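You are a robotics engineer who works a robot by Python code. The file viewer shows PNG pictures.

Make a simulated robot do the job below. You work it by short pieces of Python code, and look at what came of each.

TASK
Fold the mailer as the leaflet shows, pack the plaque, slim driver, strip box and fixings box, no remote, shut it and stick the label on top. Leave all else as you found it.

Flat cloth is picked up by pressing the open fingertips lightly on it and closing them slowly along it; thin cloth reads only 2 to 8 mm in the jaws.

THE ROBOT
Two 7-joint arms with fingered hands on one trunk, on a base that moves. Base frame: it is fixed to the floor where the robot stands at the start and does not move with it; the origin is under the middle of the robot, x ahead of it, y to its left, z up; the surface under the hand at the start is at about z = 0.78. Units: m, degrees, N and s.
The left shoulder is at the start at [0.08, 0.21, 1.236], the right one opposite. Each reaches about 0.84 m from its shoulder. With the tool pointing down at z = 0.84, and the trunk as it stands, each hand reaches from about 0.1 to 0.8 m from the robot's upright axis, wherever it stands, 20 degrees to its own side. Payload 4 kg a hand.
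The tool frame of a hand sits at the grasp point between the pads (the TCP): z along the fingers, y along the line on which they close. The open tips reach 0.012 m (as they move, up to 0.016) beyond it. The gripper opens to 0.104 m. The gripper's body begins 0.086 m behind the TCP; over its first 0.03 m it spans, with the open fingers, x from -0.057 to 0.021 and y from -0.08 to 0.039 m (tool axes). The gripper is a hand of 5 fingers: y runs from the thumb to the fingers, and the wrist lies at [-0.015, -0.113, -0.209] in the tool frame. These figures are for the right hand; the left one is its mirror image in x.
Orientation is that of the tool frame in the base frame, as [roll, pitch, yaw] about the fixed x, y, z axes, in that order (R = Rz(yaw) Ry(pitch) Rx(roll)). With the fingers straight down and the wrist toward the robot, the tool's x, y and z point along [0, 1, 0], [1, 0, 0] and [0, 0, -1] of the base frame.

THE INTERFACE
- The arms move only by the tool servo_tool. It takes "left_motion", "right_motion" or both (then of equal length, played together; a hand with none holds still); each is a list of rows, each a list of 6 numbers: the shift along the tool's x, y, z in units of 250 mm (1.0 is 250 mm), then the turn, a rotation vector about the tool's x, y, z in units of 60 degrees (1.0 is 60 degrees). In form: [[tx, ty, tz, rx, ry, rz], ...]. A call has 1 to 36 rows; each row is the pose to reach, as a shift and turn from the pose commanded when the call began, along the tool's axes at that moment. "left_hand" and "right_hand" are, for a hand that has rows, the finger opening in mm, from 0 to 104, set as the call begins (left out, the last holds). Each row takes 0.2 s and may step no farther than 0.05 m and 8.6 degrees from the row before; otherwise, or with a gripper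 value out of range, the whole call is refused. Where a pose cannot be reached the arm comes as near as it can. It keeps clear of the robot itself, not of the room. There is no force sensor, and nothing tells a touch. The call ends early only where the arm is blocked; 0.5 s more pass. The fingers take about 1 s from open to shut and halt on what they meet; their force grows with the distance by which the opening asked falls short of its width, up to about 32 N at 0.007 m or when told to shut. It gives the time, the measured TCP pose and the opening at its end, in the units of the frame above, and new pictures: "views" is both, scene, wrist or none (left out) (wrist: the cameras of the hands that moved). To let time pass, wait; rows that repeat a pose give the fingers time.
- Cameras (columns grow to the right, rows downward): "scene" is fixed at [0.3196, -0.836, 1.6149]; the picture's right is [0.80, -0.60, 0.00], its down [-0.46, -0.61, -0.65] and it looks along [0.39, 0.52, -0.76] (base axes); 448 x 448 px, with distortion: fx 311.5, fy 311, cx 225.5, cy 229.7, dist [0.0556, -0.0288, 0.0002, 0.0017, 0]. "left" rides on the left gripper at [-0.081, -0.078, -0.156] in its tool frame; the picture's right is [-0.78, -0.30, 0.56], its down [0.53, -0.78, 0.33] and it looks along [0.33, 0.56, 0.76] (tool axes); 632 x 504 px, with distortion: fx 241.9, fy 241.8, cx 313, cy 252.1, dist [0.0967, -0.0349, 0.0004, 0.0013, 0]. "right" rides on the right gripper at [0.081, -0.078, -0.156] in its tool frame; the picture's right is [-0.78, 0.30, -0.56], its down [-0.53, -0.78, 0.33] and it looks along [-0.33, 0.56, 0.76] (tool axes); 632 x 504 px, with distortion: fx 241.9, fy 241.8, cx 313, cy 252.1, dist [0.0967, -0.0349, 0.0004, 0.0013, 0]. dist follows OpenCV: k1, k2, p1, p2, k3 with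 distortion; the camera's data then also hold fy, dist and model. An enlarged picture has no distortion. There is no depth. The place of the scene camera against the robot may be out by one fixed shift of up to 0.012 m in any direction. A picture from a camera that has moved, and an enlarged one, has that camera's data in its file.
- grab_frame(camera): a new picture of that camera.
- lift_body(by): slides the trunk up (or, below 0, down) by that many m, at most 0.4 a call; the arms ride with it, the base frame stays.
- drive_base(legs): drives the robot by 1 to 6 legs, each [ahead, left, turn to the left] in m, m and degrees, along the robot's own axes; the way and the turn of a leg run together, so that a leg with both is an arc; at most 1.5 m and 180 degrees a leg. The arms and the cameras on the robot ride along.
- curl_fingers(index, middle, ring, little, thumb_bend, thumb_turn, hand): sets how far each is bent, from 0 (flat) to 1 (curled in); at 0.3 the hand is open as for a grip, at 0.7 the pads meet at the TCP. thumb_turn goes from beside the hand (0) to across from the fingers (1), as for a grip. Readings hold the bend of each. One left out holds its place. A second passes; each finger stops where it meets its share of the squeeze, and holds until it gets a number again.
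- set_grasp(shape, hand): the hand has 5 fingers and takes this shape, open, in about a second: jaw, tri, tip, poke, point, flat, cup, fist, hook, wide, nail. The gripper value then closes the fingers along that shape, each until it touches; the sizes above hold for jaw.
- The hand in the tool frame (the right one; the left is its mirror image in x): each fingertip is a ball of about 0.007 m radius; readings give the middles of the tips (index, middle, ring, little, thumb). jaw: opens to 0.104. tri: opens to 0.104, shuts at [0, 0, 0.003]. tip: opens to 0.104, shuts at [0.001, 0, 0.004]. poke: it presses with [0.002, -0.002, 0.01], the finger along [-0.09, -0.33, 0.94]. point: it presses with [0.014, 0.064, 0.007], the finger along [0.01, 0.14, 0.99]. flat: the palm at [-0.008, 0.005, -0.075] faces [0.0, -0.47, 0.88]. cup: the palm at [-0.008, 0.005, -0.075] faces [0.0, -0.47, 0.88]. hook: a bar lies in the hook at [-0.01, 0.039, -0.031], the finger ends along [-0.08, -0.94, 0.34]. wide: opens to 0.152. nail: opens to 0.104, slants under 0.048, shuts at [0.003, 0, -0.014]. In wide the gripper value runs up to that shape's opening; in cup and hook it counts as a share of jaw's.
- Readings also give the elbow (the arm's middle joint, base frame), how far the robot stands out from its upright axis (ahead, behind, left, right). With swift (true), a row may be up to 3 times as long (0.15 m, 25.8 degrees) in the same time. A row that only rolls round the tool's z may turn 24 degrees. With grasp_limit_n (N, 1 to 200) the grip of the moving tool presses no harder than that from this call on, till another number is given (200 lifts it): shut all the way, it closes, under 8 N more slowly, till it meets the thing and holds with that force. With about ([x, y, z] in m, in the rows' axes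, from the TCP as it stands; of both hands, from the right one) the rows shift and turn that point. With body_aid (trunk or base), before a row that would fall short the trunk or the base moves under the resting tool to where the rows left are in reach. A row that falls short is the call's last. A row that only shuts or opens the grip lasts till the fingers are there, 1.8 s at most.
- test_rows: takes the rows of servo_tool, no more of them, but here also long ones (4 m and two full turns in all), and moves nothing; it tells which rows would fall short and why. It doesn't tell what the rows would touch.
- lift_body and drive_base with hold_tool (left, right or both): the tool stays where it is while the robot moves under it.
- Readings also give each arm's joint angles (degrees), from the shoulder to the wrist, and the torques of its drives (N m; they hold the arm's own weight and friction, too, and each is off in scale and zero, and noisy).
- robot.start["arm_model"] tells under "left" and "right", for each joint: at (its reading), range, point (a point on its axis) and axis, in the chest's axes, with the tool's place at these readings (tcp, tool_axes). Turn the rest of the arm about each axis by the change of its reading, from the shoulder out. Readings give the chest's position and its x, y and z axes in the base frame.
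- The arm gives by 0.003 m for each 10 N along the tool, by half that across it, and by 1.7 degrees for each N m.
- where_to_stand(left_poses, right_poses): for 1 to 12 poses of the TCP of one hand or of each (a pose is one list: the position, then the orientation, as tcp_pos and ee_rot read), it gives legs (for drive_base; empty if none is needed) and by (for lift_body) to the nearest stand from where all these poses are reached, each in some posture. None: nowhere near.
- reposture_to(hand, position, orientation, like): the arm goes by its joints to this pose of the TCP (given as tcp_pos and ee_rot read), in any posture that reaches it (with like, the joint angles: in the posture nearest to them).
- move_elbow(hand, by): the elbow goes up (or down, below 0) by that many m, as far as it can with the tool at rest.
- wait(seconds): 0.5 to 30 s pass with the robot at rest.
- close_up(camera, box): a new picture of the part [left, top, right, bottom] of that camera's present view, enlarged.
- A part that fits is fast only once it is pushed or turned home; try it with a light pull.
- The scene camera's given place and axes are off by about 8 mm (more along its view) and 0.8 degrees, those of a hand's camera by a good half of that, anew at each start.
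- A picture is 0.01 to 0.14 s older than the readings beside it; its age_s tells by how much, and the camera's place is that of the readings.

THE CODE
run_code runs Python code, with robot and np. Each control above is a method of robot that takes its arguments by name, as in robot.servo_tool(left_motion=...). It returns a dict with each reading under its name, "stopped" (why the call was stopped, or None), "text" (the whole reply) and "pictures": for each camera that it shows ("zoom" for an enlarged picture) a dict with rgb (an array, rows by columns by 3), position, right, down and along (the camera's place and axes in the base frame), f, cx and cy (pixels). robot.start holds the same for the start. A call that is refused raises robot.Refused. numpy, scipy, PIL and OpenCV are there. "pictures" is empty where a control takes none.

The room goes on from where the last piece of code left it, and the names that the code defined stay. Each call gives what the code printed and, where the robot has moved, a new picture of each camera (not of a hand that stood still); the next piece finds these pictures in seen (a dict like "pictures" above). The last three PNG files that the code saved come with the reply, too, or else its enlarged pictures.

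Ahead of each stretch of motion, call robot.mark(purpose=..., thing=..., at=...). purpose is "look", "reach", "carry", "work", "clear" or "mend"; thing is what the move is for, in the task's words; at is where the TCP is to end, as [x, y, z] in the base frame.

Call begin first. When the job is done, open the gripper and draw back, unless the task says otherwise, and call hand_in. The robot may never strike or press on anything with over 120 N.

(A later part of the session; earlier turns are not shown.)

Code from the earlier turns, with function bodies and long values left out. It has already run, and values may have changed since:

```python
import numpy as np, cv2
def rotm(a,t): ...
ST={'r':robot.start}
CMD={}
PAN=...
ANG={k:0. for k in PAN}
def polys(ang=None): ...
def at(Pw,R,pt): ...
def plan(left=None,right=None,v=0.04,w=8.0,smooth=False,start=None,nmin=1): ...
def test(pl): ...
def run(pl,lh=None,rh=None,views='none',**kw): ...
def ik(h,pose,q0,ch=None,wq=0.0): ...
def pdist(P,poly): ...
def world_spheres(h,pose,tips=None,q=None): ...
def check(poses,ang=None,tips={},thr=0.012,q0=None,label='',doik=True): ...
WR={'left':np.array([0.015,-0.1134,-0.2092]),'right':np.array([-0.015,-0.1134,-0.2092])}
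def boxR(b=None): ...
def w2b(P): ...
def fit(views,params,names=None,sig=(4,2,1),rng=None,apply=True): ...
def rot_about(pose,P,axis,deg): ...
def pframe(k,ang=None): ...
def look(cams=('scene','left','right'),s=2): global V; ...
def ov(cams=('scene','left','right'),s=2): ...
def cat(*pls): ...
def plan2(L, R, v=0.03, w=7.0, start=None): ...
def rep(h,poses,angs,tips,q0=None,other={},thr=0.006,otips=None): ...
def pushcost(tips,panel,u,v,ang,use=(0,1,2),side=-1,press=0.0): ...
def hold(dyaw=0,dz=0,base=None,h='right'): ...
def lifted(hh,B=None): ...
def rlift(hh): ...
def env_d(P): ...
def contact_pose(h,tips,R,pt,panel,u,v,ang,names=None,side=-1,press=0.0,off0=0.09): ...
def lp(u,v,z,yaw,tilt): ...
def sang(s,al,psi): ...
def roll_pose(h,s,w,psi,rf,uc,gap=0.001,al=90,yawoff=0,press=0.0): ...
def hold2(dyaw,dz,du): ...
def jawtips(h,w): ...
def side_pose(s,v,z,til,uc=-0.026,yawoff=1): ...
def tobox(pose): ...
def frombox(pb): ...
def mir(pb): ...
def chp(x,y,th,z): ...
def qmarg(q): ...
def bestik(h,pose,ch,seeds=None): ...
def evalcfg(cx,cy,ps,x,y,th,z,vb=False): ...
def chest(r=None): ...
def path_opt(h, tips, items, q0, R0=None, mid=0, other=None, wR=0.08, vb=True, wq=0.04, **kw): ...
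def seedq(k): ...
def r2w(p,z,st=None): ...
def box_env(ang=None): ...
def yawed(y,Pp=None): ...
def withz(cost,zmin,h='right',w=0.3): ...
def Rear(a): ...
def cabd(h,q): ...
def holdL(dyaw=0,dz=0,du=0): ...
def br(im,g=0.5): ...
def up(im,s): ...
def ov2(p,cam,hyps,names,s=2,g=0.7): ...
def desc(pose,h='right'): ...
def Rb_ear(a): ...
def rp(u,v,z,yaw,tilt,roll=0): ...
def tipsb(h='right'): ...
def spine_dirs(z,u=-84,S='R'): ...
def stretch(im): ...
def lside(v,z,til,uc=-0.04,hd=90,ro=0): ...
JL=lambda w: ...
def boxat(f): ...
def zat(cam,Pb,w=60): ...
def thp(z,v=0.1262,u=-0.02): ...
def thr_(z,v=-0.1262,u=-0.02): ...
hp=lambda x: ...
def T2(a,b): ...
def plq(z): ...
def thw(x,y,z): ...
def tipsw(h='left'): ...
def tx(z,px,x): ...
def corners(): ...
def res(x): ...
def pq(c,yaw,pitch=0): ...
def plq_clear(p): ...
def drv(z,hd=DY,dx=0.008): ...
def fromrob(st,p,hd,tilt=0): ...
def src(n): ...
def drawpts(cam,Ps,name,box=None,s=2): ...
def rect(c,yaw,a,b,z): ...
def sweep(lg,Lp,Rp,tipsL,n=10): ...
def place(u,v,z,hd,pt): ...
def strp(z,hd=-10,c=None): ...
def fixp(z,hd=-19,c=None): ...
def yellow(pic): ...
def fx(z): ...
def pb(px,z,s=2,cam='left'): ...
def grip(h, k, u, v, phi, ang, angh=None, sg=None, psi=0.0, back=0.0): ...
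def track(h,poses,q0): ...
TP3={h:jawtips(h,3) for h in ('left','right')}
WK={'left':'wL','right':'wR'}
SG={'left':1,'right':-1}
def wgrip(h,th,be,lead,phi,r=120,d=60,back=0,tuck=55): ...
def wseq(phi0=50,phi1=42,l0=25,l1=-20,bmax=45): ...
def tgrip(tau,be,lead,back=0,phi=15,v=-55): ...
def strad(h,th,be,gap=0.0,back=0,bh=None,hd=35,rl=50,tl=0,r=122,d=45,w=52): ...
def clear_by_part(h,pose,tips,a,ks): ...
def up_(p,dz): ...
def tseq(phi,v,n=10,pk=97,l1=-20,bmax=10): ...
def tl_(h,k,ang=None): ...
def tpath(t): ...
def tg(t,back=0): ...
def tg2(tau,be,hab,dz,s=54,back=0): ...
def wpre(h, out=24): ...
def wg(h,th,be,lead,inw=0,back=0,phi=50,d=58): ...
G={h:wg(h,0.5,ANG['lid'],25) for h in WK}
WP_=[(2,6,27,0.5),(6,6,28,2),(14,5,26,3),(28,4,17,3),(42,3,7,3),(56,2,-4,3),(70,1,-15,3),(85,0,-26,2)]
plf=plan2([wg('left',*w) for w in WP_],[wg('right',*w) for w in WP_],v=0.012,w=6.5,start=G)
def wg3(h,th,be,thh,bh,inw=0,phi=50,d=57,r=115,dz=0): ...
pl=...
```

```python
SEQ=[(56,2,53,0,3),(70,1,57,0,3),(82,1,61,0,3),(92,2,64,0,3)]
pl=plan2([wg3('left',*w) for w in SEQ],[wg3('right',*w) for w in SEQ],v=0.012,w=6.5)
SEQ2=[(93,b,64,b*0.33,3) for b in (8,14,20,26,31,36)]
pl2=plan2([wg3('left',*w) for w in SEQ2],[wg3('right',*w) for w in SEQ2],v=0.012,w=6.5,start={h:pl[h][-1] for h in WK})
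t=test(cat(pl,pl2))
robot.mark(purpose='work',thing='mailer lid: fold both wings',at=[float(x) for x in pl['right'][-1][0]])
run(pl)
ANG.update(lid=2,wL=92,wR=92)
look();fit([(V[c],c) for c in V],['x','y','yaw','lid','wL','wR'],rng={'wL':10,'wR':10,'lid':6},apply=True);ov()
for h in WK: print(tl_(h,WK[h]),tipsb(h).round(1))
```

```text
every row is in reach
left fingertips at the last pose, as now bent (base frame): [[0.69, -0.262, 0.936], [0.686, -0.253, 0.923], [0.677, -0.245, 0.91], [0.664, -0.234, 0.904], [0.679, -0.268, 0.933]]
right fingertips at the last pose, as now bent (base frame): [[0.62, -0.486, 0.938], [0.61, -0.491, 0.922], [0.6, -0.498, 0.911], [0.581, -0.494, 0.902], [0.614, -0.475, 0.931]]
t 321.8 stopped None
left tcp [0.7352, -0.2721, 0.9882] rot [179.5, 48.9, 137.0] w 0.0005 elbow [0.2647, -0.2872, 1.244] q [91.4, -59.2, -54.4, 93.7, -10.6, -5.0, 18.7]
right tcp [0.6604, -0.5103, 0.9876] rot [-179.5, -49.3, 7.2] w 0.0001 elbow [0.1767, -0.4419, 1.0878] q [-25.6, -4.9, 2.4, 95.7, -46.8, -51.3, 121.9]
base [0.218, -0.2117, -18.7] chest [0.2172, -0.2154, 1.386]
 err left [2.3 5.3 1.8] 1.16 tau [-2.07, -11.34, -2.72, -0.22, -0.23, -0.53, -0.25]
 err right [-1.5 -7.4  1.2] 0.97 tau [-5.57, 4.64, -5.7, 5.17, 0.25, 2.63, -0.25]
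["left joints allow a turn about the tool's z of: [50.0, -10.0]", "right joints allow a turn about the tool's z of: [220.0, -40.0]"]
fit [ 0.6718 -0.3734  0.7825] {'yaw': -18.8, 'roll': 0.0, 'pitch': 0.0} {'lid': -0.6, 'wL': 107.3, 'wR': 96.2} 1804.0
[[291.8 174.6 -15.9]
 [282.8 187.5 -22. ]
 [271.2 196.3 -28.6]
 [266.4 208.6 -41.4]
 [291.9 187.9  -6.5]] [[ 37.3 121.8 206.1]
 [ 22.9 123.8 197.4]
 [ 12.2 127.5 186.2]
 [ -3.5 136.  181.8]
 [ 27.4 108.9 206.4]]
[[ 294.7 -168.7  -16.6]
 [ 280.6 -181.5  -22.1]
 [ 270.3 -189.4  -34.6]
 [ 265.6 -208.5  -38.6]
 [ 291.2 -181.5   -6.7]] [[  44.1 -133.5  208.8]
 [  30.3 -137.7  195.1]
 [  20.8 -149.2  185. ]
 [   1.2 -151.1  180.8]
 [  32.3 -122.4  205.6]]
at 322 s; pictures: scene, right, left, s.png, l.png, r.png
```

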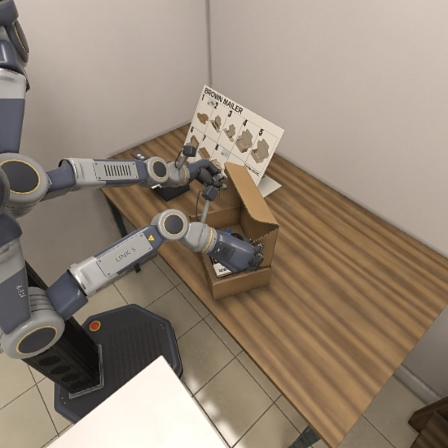

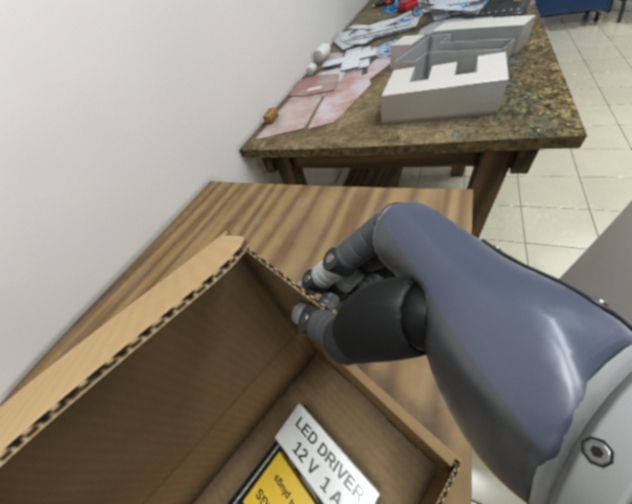

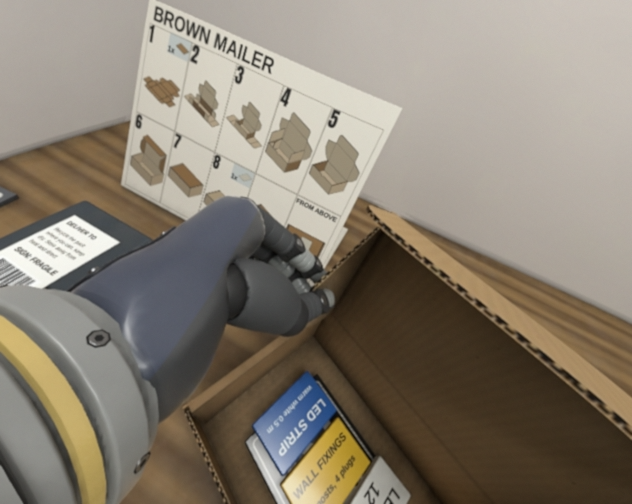

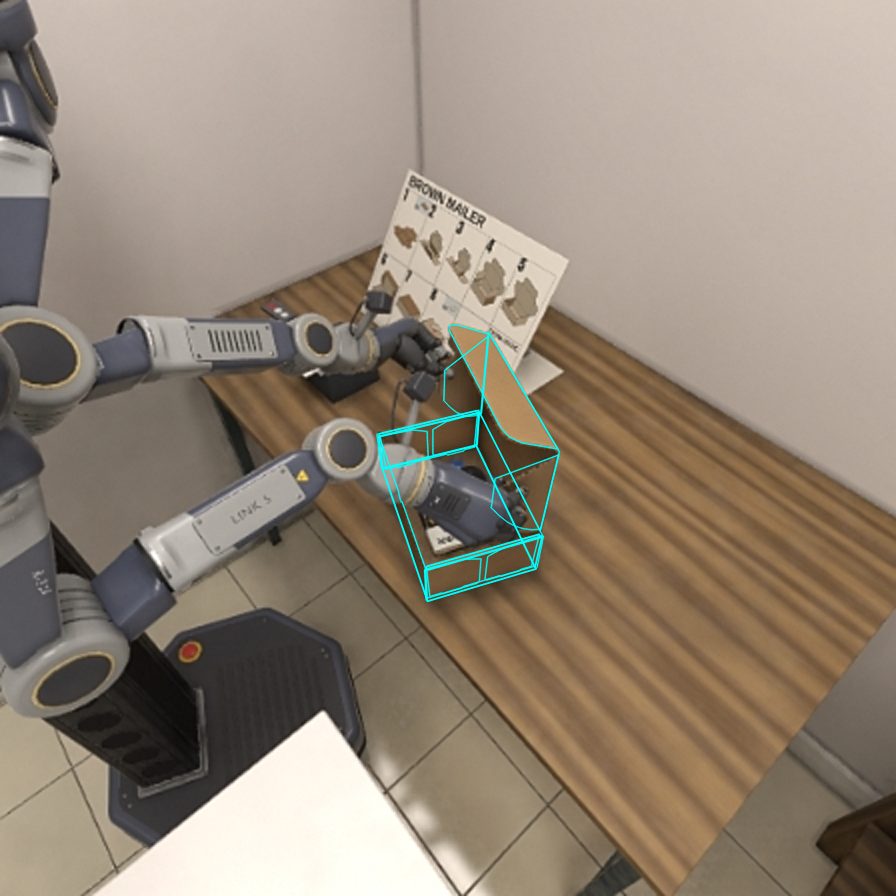

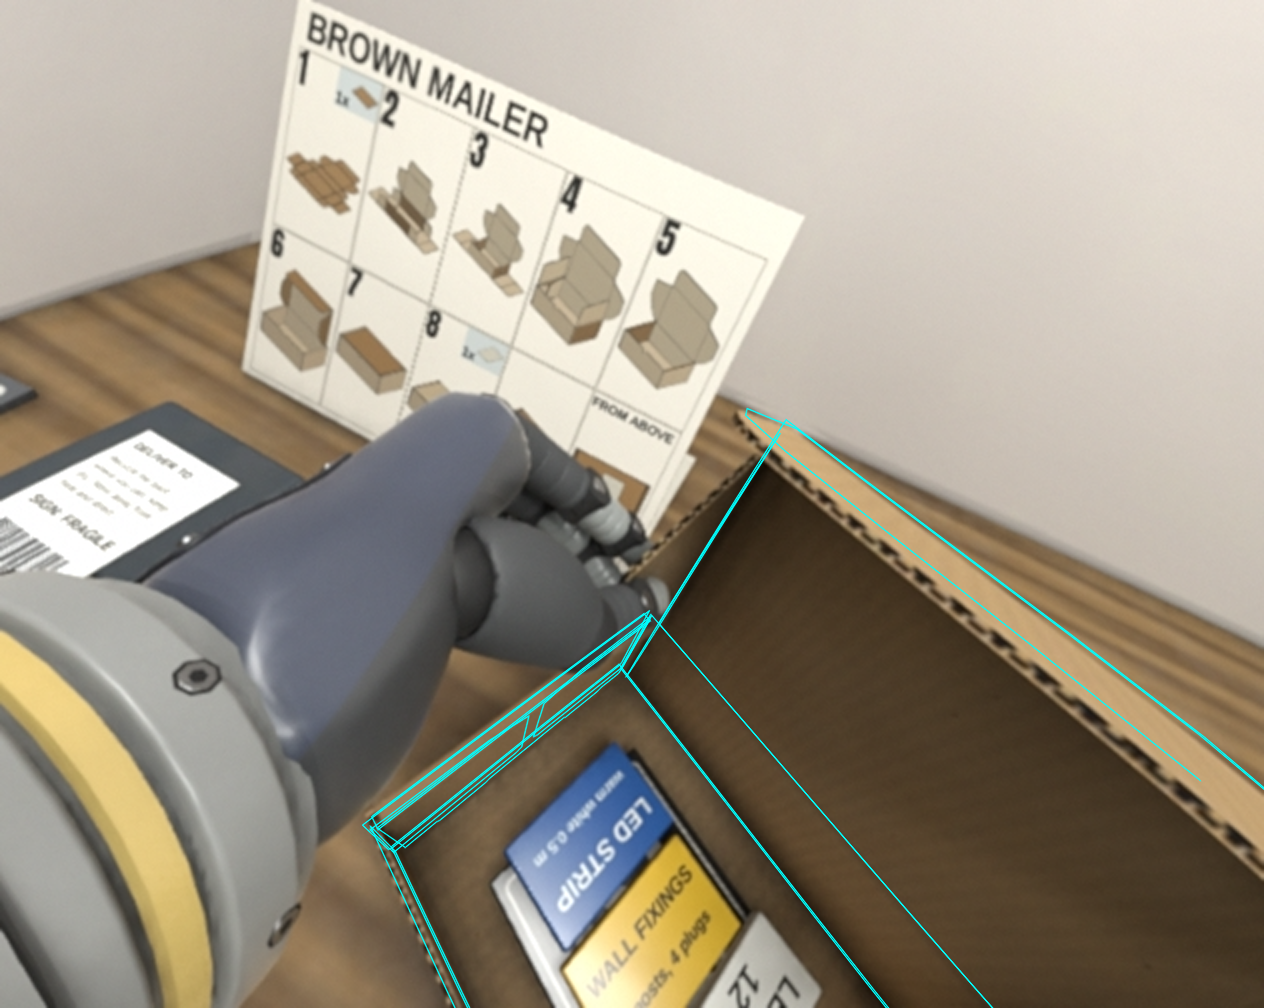

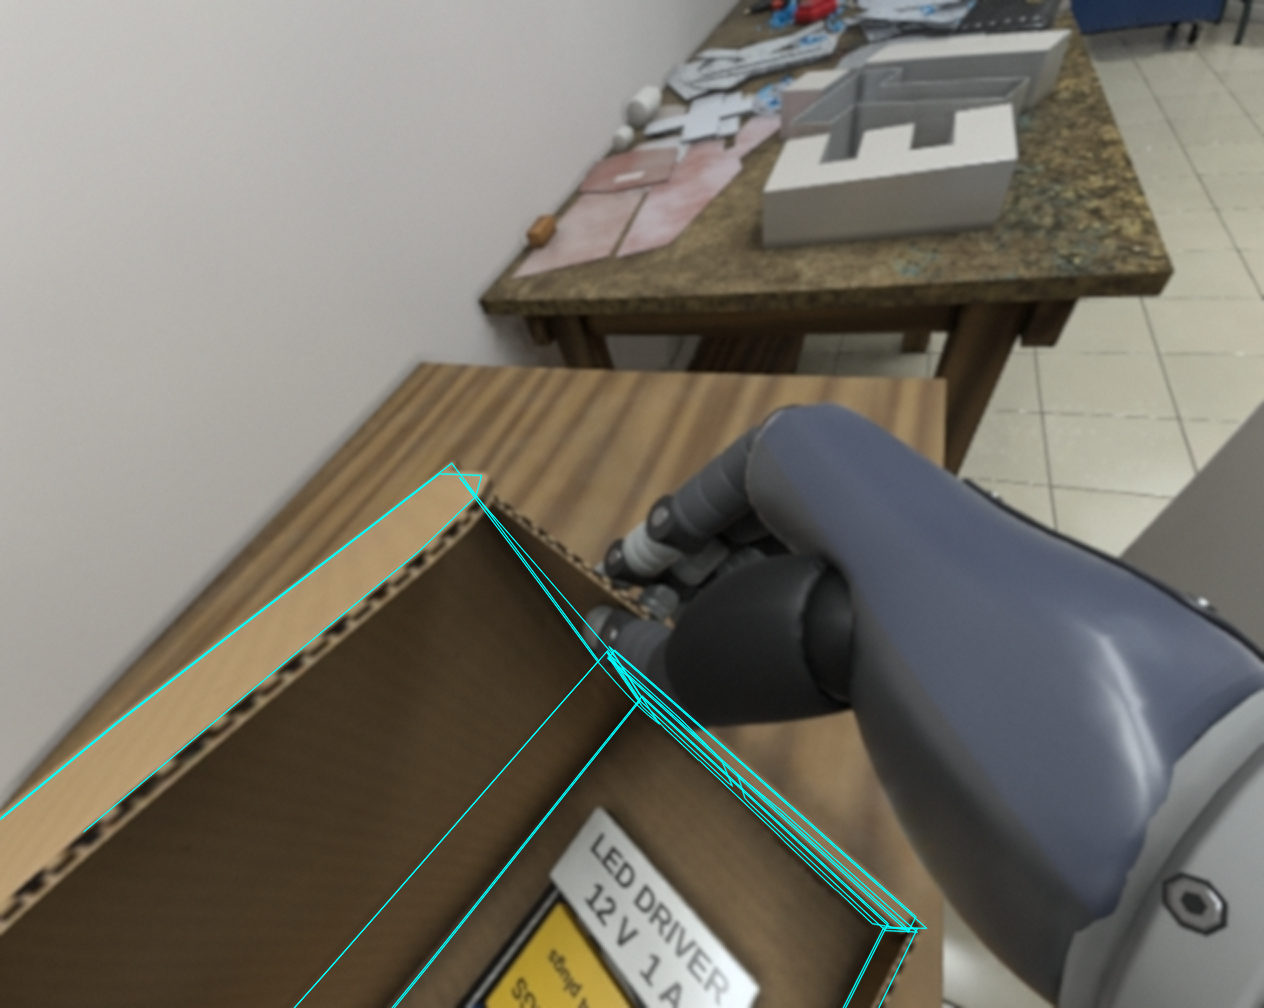

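```python
NW=[k for k in PAN if k not in ('wL','wR')]
for c in V: fit([(V[c],c)],['x','y','yaw','lid'],names=NW,apply=False)
fit([(V[c],c) for c in V],['x','y','z','yaw','roll','pitch','lid','tuck'],names=NW,apply=False)
fit([(V[c],c) for c in V],['x','y','yaw','lid','tuck'],names=NW,apply=True)
def wing_from_tips(h):
    def f(th):
        t=tl_(h,WK[h],{WK[h]:th});return t[0,2]+t[4,2]
    th=min(np.arange(60,120,0.25),key=lambda x:abs(f(x)));return th
for h in WK:
    ANG[WK[h]]=wing_from_tips(h);print(h,ANG[WK[h]],tl_(h,WK[h]).tolist())
ov(['left','right']);zat('scene',[0.03,-0.12,0.15],70)
```

```text
fit [ 0.6707 -0.3705  0.7825] {'yaw': -18.15, 'roll': 0.0, 'pitch': 0.0} {'lid': -1.1} 658.9
fit [ 0.6694 -0.3729  0.7825] {'yaw': -19.57, 'roll': 0.0, 'pitch': 0.0} {'lid': -0.4} 602.2
fit [ 0.6727 -0.3736  0.7825] {'yaw': -18.63, 'roll': 0.0, 'pitch': 0.0} {'lid': -5.0} 518.8
fit [ 0.6746 -0.3741  0.7789] {'yaw': -18.97, 'roll': -0.91, 'pitch': -0.77} {'lid': -1.9, 'tuck': 65.2} 1743.6
fit [ 0.6716 -0.3733  0.7825] {'yaw': -18.77, 'roll': 0.0, 'pitch': 0.0} {'lid': -0.9, 'tuck': 64.8} 1733.4
left 96.5 [[291.6, 176.8, -5.9], [282.5, 190.6, -9.5], [270.9, 200.4, -14.4], [265.9, 214.9, -24.6], [291.6, 188.1, 5.8]]
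right 83.5 [[294.5, -171.4, -6.1], [280.3, -185.1, -8.7], [270.0, -195.5, -19.2], [265.1, -215.0, -18.8], [290.9, -181.7, 6.3]]
at 322 s; pictures: l.png, r.png
```

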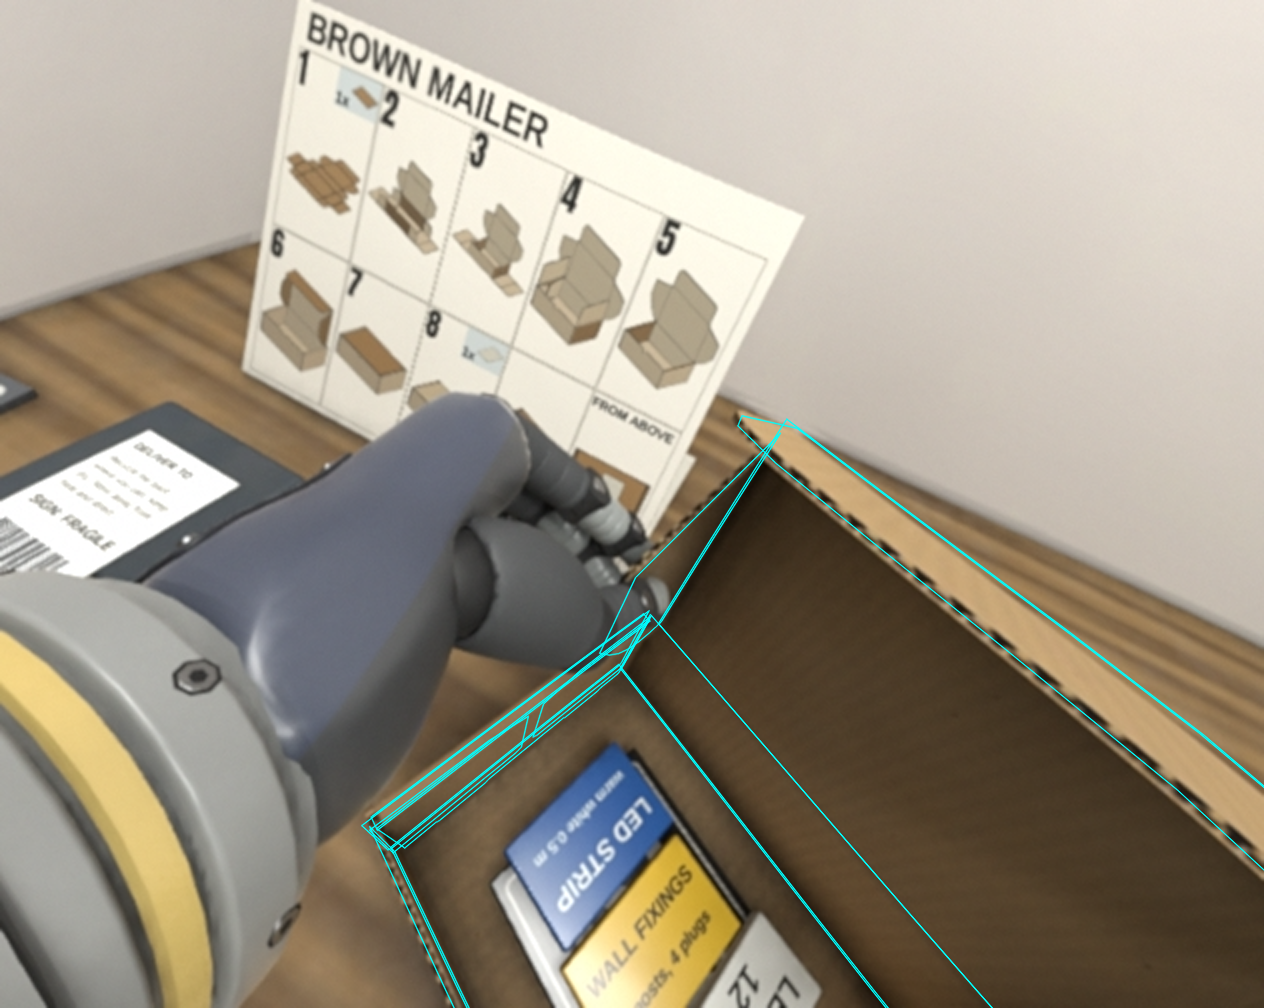

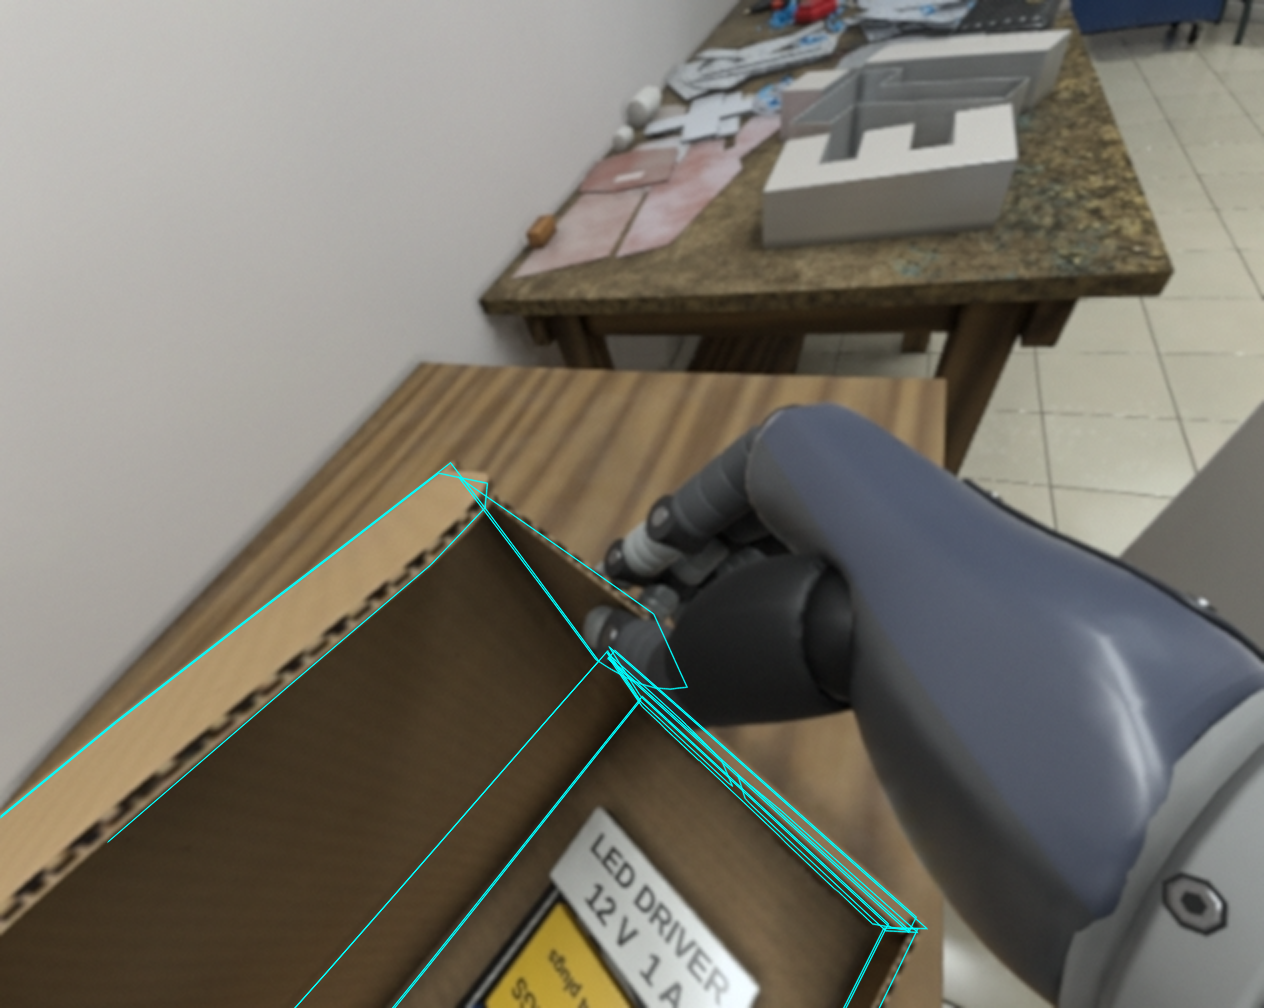

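```python
def crease(h,ang=None):
    Rk,tk=pframe(WK[h],ang);return tk+Rk@np.array([0.29,SG[h]*0.1227,0]),Rk[:,0]*SG[h]
Pc,ax=crease('right')
p=rot_about(CMD['right'],Pc,ax,9.5);p=(p[0],rot_about(CMD['right'],Pc,ax,7)[1])
print(((w2b(p[0])-w2b(CMD['right'][0]))*1000).round(1))
check({'left':CMD['left'],'right':p},None,TP3,0.0)
run(plan(right=[p],v=0.005))
def meas(extra=()):
    look();fit([(V[c],c) for c in V],['x','y','yaw','lid','tuck']+list(extra),names=NW,rng={'y':6,'lid':6},apply=True)
    for h in WK:
        ANG[WK[h]]=wing_from_tips(h);print(h,ANG[WK[h]],tl_(h,WK[h]).tolist())
meas();ov()
```

```text
[ 0.2  9.8 -0. ]
 l q[91, -59, -55, 93, -10, -6, 19] el[0.26, -0.29, 1.24]; l.idx2-wL -7; r q[-28, -1, -2, 92, -52, -61, 131] el[0.2, -0.44, 1.09]; r.idx2-wR -6; LR arm-wristj 31
t 322.7 stopped None
left tcp [0.7347, -0.2727, 0.987] rot [179.5, 48.9, 137.0] w 0.0001 elbow [0.2647, -0.2872, 1.244] q [91.5, -59.3, -54.3, 93.7, -10.6, -5.0, 18.7]
right tcp [0.6658, -0.4991, 0.9882] rot [179.1, -49.5, 1.5] w 0.0001 elbow [0.2012, -0.4416, 1.084] q [-28.2, -1.2, -1.3, 92.2, -53.6, -61.1, 131.7]
base [0.218, -0.2117, -18.6] chest [0.2165, -0.2145, 1.3869]
 err right [ 0.5 -5.5  1.8] 1.19 tau [-4.98, 3.65, -4.84, 3.64, 0.61, 1.8, -0.3]
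["right joints allow a turn about the tool's z of: [130.0, -120.0]"]
fit [ 0.6722 -0.3727  0.7825] {'yaw': -18.6, 'roll': 0.0, 'pitch': 0.0} {'lid': -0.3, 'tuck': 64.8} 1641.0
left 98.0 [[291.9, 175.7, -5.3], [281.9, 188.3, -8.7], [270.6, 200.4, -13.1], [265.7, 213.7, -25.3], [290.6, 186.4, 5.6]]
right 93.0 [[289.7, -173.4, -6.0], [282.2, -183.6, -6.8], [271.3, -192.0, -18.2], [266.5, -211.6, -18.8], [291.8, -180.7, 6.0]]
at 323 s; pictures: scene, right, s.png, l.png, r.png
```

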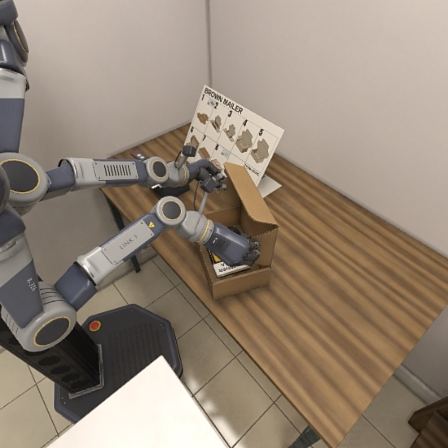

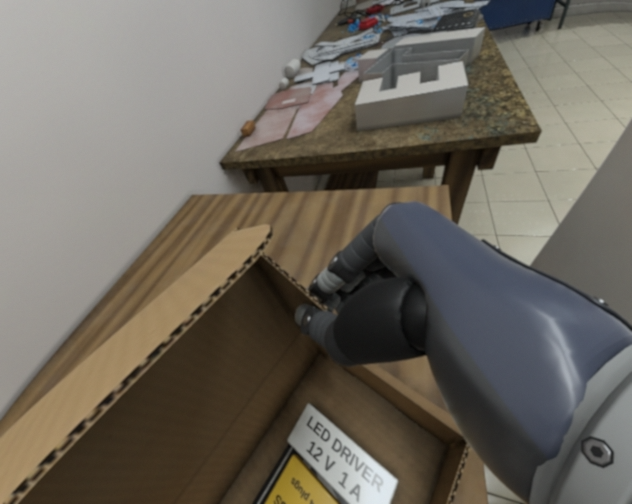

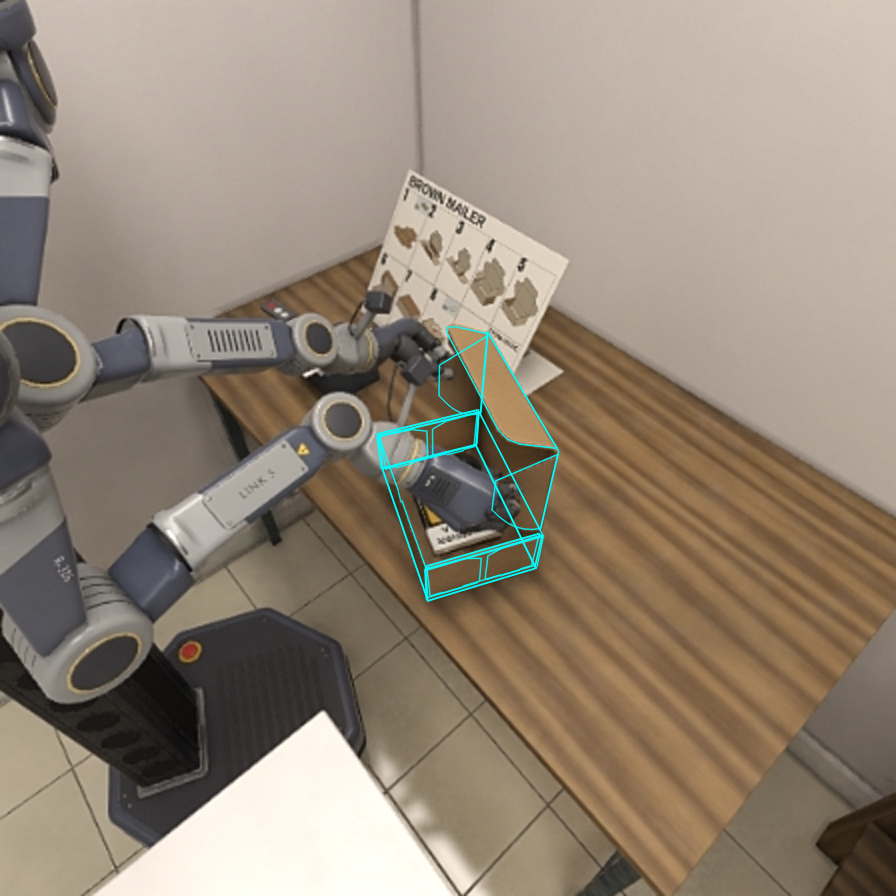

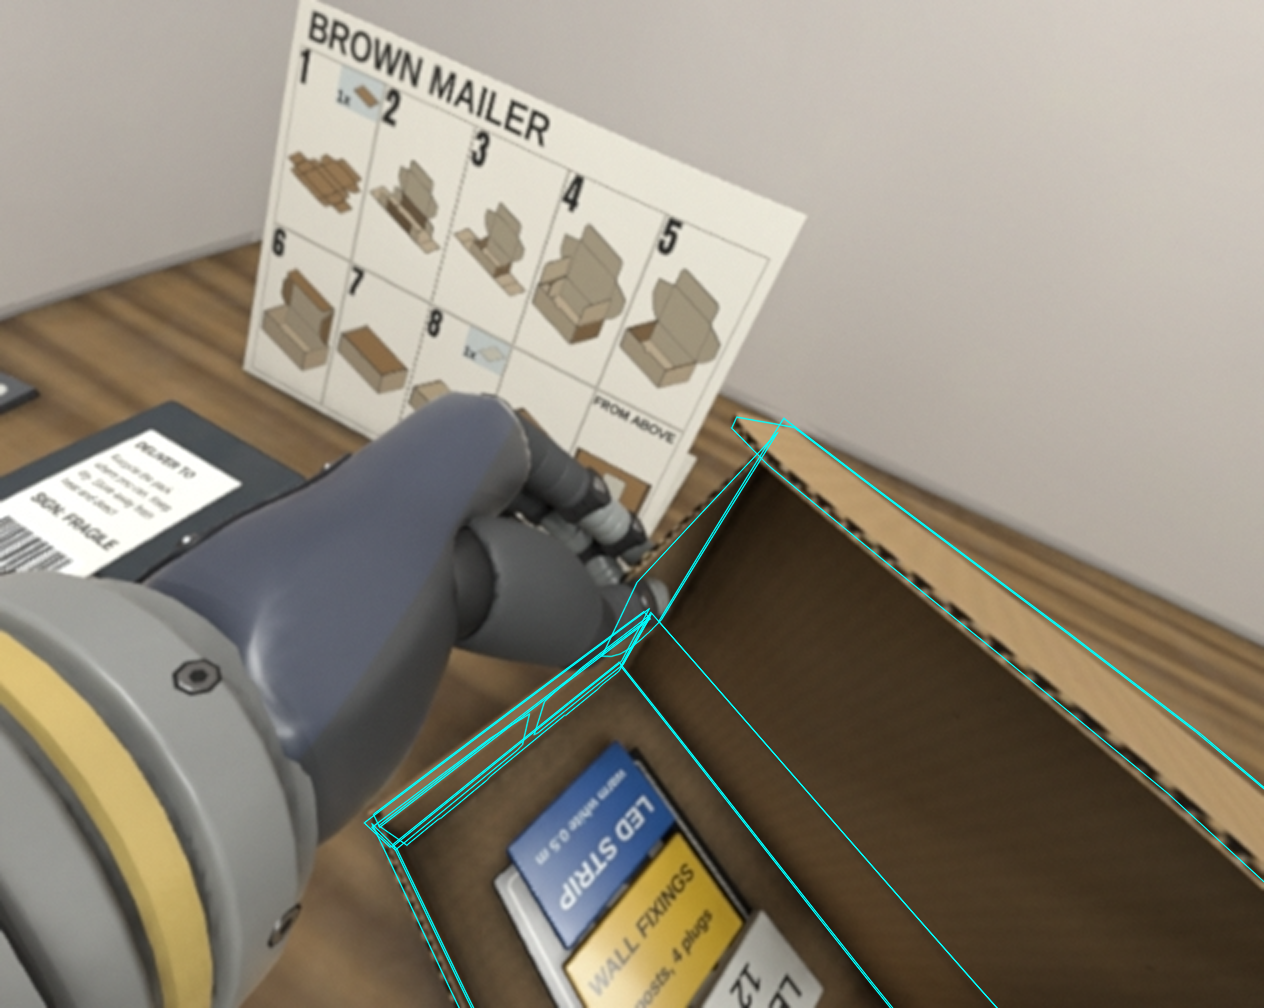

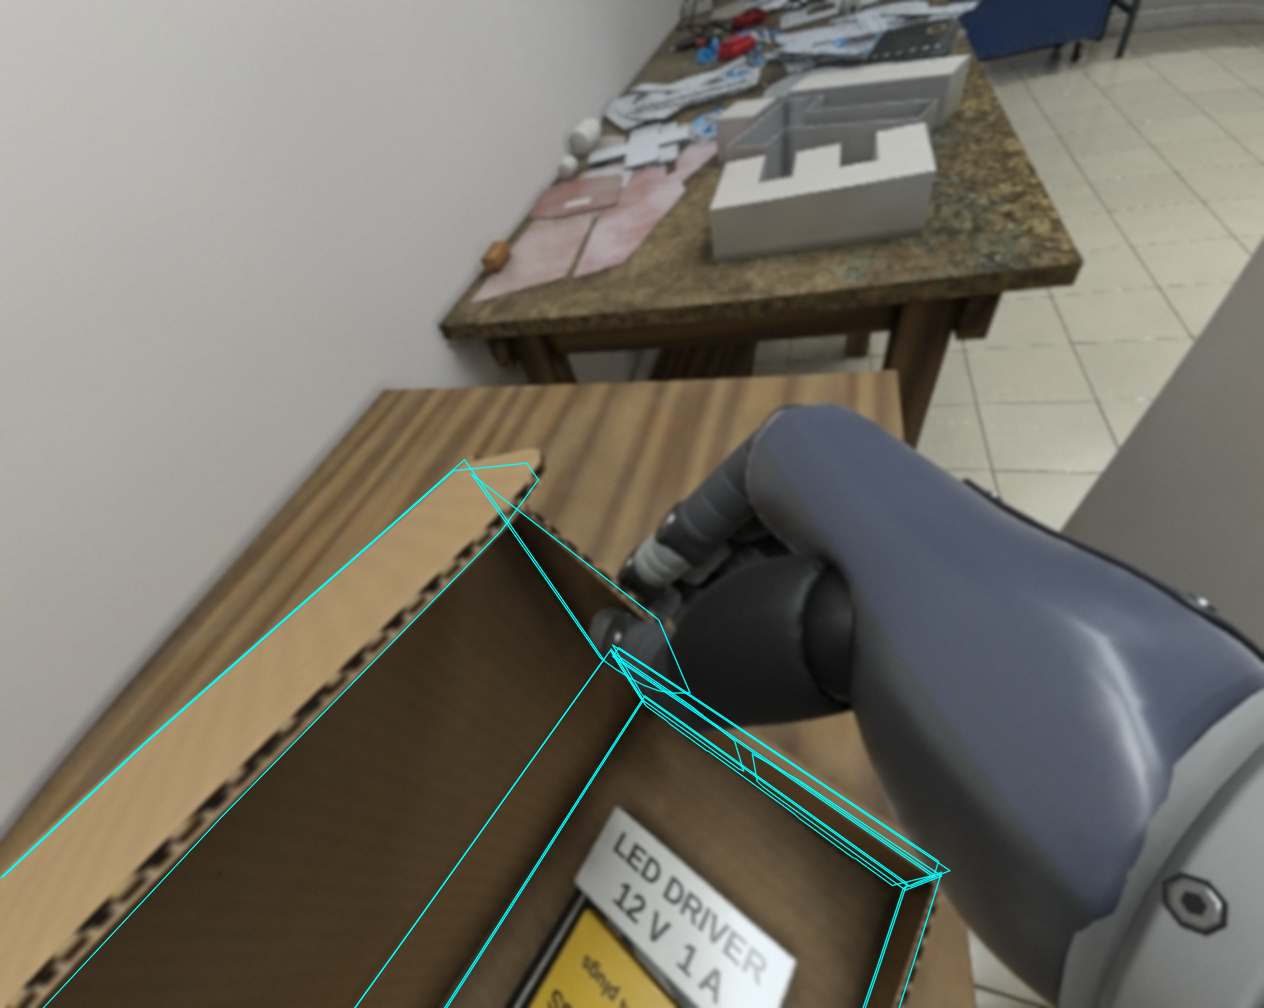

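```python
def hingeax():
    Rk,tk=pframe('lid');return tk+Rk@np.array([0.1748,0,-0.0007]),-boxR()[:,1]
Hc,Hax=hingeax();C0={h:CMD[h] for h in WK}
def carry(h,db,bf,out=0,yawout=0):
    Pc,ax=crease(h)
    R=rotm(ax,np.radians(-yawout))@C0[h][1]
    pt=np.array([0,0,0.0035]);P=C0[h][0]+C0[h][1]@pt
    P=Hc+rotm(Hax,np.radians(db))@(P-Hc)+SG[h]*boxR()[:,1]*out/1e3
    return at(P,rotm(Hax,np.radians(db*bf))@R,pt)
for bfR,yo,bm in ((0.33,0,36),(0.25,4,38),(0.2,5,40)):
    bs=np.linspace(0,bm,8)[1:]
    pl=plan2([carry('left',b,0.45,out=1.5*b/bm) for b in bs],[carry('right',b,bfR,yawout=yo*b/bm) for b in bs],v=0.014,w=6)
    print(bfR,yo,bm,len(pl['left']));t=test(pl)
    check({h:pl[h][-1] for h in WK},dict(lid=bm,wL=95,wR=93),{h:np.array(ST['r'][h+'_fingertips']) for h in WK},0.015)
```

```text
0.33 0 36 6
every row is in reach
left fingertips at the last pose, as now bent (base frame): [[0.692, -0.255, 0.934], [0.683, -0.251, 0.92], [0.676, -0.244, 0.906], [0.665, -0.231, 0.898], [0.679, -0.264, 0.929]]
right fingertips at the last pose, as now bent (base frame): [[0.617, -0.48, 0.931], [0.609, -0.478, 0.922], [0.599, -0.486, 0.91], [0.581, -0.48, 0.901], [0.615, -0.466, 0.931]]
 l q[60, -36, -45, 78, 10, 23, 35] el[0.21, -0.15, 1.15]; l.idx2-wL -6; r q[-31, -11, -7, 82, -79, -57, 168] el[0.15, -0.46, 1.1]; r.idx2-wR -6; r.th0-tuck 10; LR wristj-wristj 39
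0.25 4 38 7
every row is in reach
left fingertips at the last pose, as now bent (base frame): [[0.69, -0.255, 0.93], [0.682, -0.25, 0.916], [0.674, -0.244, 0.902], [0.664, -0.23, 0.893], [0.677, -0.264, 0.925]]
right fingertips at the last pose, as now bent (base frame): [[0.615, -0.479, 0.927], [0.607, -0.478, 0.918], [0.597, -0.486, 0.907], [0.578, -0.482, 0.899], [0.612, -0.465, 0.928]]
 l q[58, -35, -45, 77, 11, 25, 36] el[0.21, -0.15, 1.15]; l.idx2-wL -6; r q[-30, -13, -5, 84, -77, -51, 163] el[0.14, -0.46, 1.1]; r.idx2-wR -6; r.th0-tuck 5; LR wristj-wristj 55
0.2 5 40 7
every row is in reach
left fingertips at the last pose, as now bent (base frame): [[0.689, -0.254, 0.926], [0.68, -0.25, 0.912], [0.673, -0.243, 0.898], [0.663, -0.23, 0.889], [0.675, -0.263, 0.921]]
right fingertips at the last pose, as now bent (base frame): [[0.614, -0.479, 0.923], [0.605, -0.477, 0.914], [0.595, -0.486, 0.903], [0.576, -0.481, 0.896], [0.61, -0.465, 0.924]]
 l q[57, -34, -44, 75, 11, 27, 37] el[0.21, -0.14, 1.15]; l.lit2-oL 11; l.lit2-sL 12; l.lit2-iL 12; l.idx2-wL -6; r q[-30, -14, -5, 85, -75, -50, 160] el[0.13, -0.46, 1.1]; r.idx2-wR -6; r.th0-tuck 1; LR wristj-wristj 61
at 323 s; pictures: scene
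```

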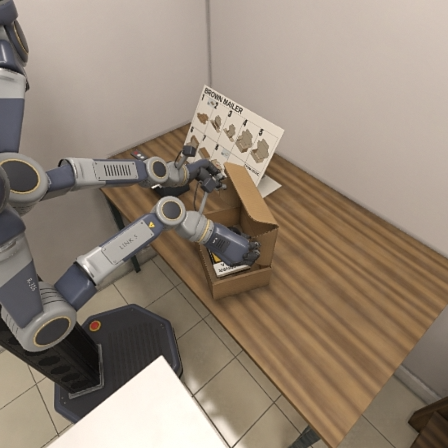

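```python
def cpl(bs): return plan2([carry('left',b,0.45,out=1.0*b/36) for b in bs],[carry('right',b,0.33,yawout=2*b/36) for b in bs],v=0.012,w=6)
robot.mark(purpose='work',thing='mailer lid: wings into the box',at=[float(x) for x in carry('right',36,0.33)[0]])
run(cpl([6,12,18,24]),grasp_limit_n=13)
ANG['lid']=22
meas();ov()
```

```text
t 324.8 stopped None
left tcp [0.6935, -0.2602, 0.953] rot [171.4, 58.9, 130.6] w 0.0003 elbow [0.214, -0.2132, 1.1845] q [71.7, -46.2, -45.9, 87.2, -12.6, 12.3, 44.1]
right tcp [0.625, -0.4838, 0.9571] rot [173.9, -56.8, 7.0] w 0.0002 elbow [0.1529, -0.4563, 1.0942] q [-30.8, -10.9, -4.3, 89.0, -70.2, -55.8, 154.4]
base [0.2181, -0.2117, -18.6] chest [0.2175, -0.2143, 1.3852]
 err left [-0.1  3.3  0.8] 1.2 tau [-1.61, -8.53, -2.77, 0.91, -0.89, -0.08, -0.27]
 err right [-0.5 -3.5  2.7] 1.19 tau [-4.05, 2.26, -4.53, 4.27, -0.28, 2.09, -0.31]
["left joints allow a turn about the tool's z of: [0.0, -40.0]", "right joints allow a turn about the tool's z of: [90.0, -140.0]"]
fit [ 0.6746 -0.3729  0.7825] {'yaw': -19.05, 'roll': 0.0, 'pitch': 0.0} {'lid': 23.6, 'tuck': 62.1} 1363.0
left 99.5 [[291.8, 179.3, -5.5], [284.8, 193.8, -9.3], [275.9, 208.7, -14.3], [275.1, 221.8, -26.7], [289.8, 194.3, 5.5]]
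right 95.0 [[290.8, -172.0, -6.0], [284.3, -185.4, -9.5], [277.2, -197.3, -20.6], [277.9, -217.3, -22.5], [292.7, -183.5, 5.8]]
at 325 s; pictures: scene, right, left, s.png, l.png, r.png
```

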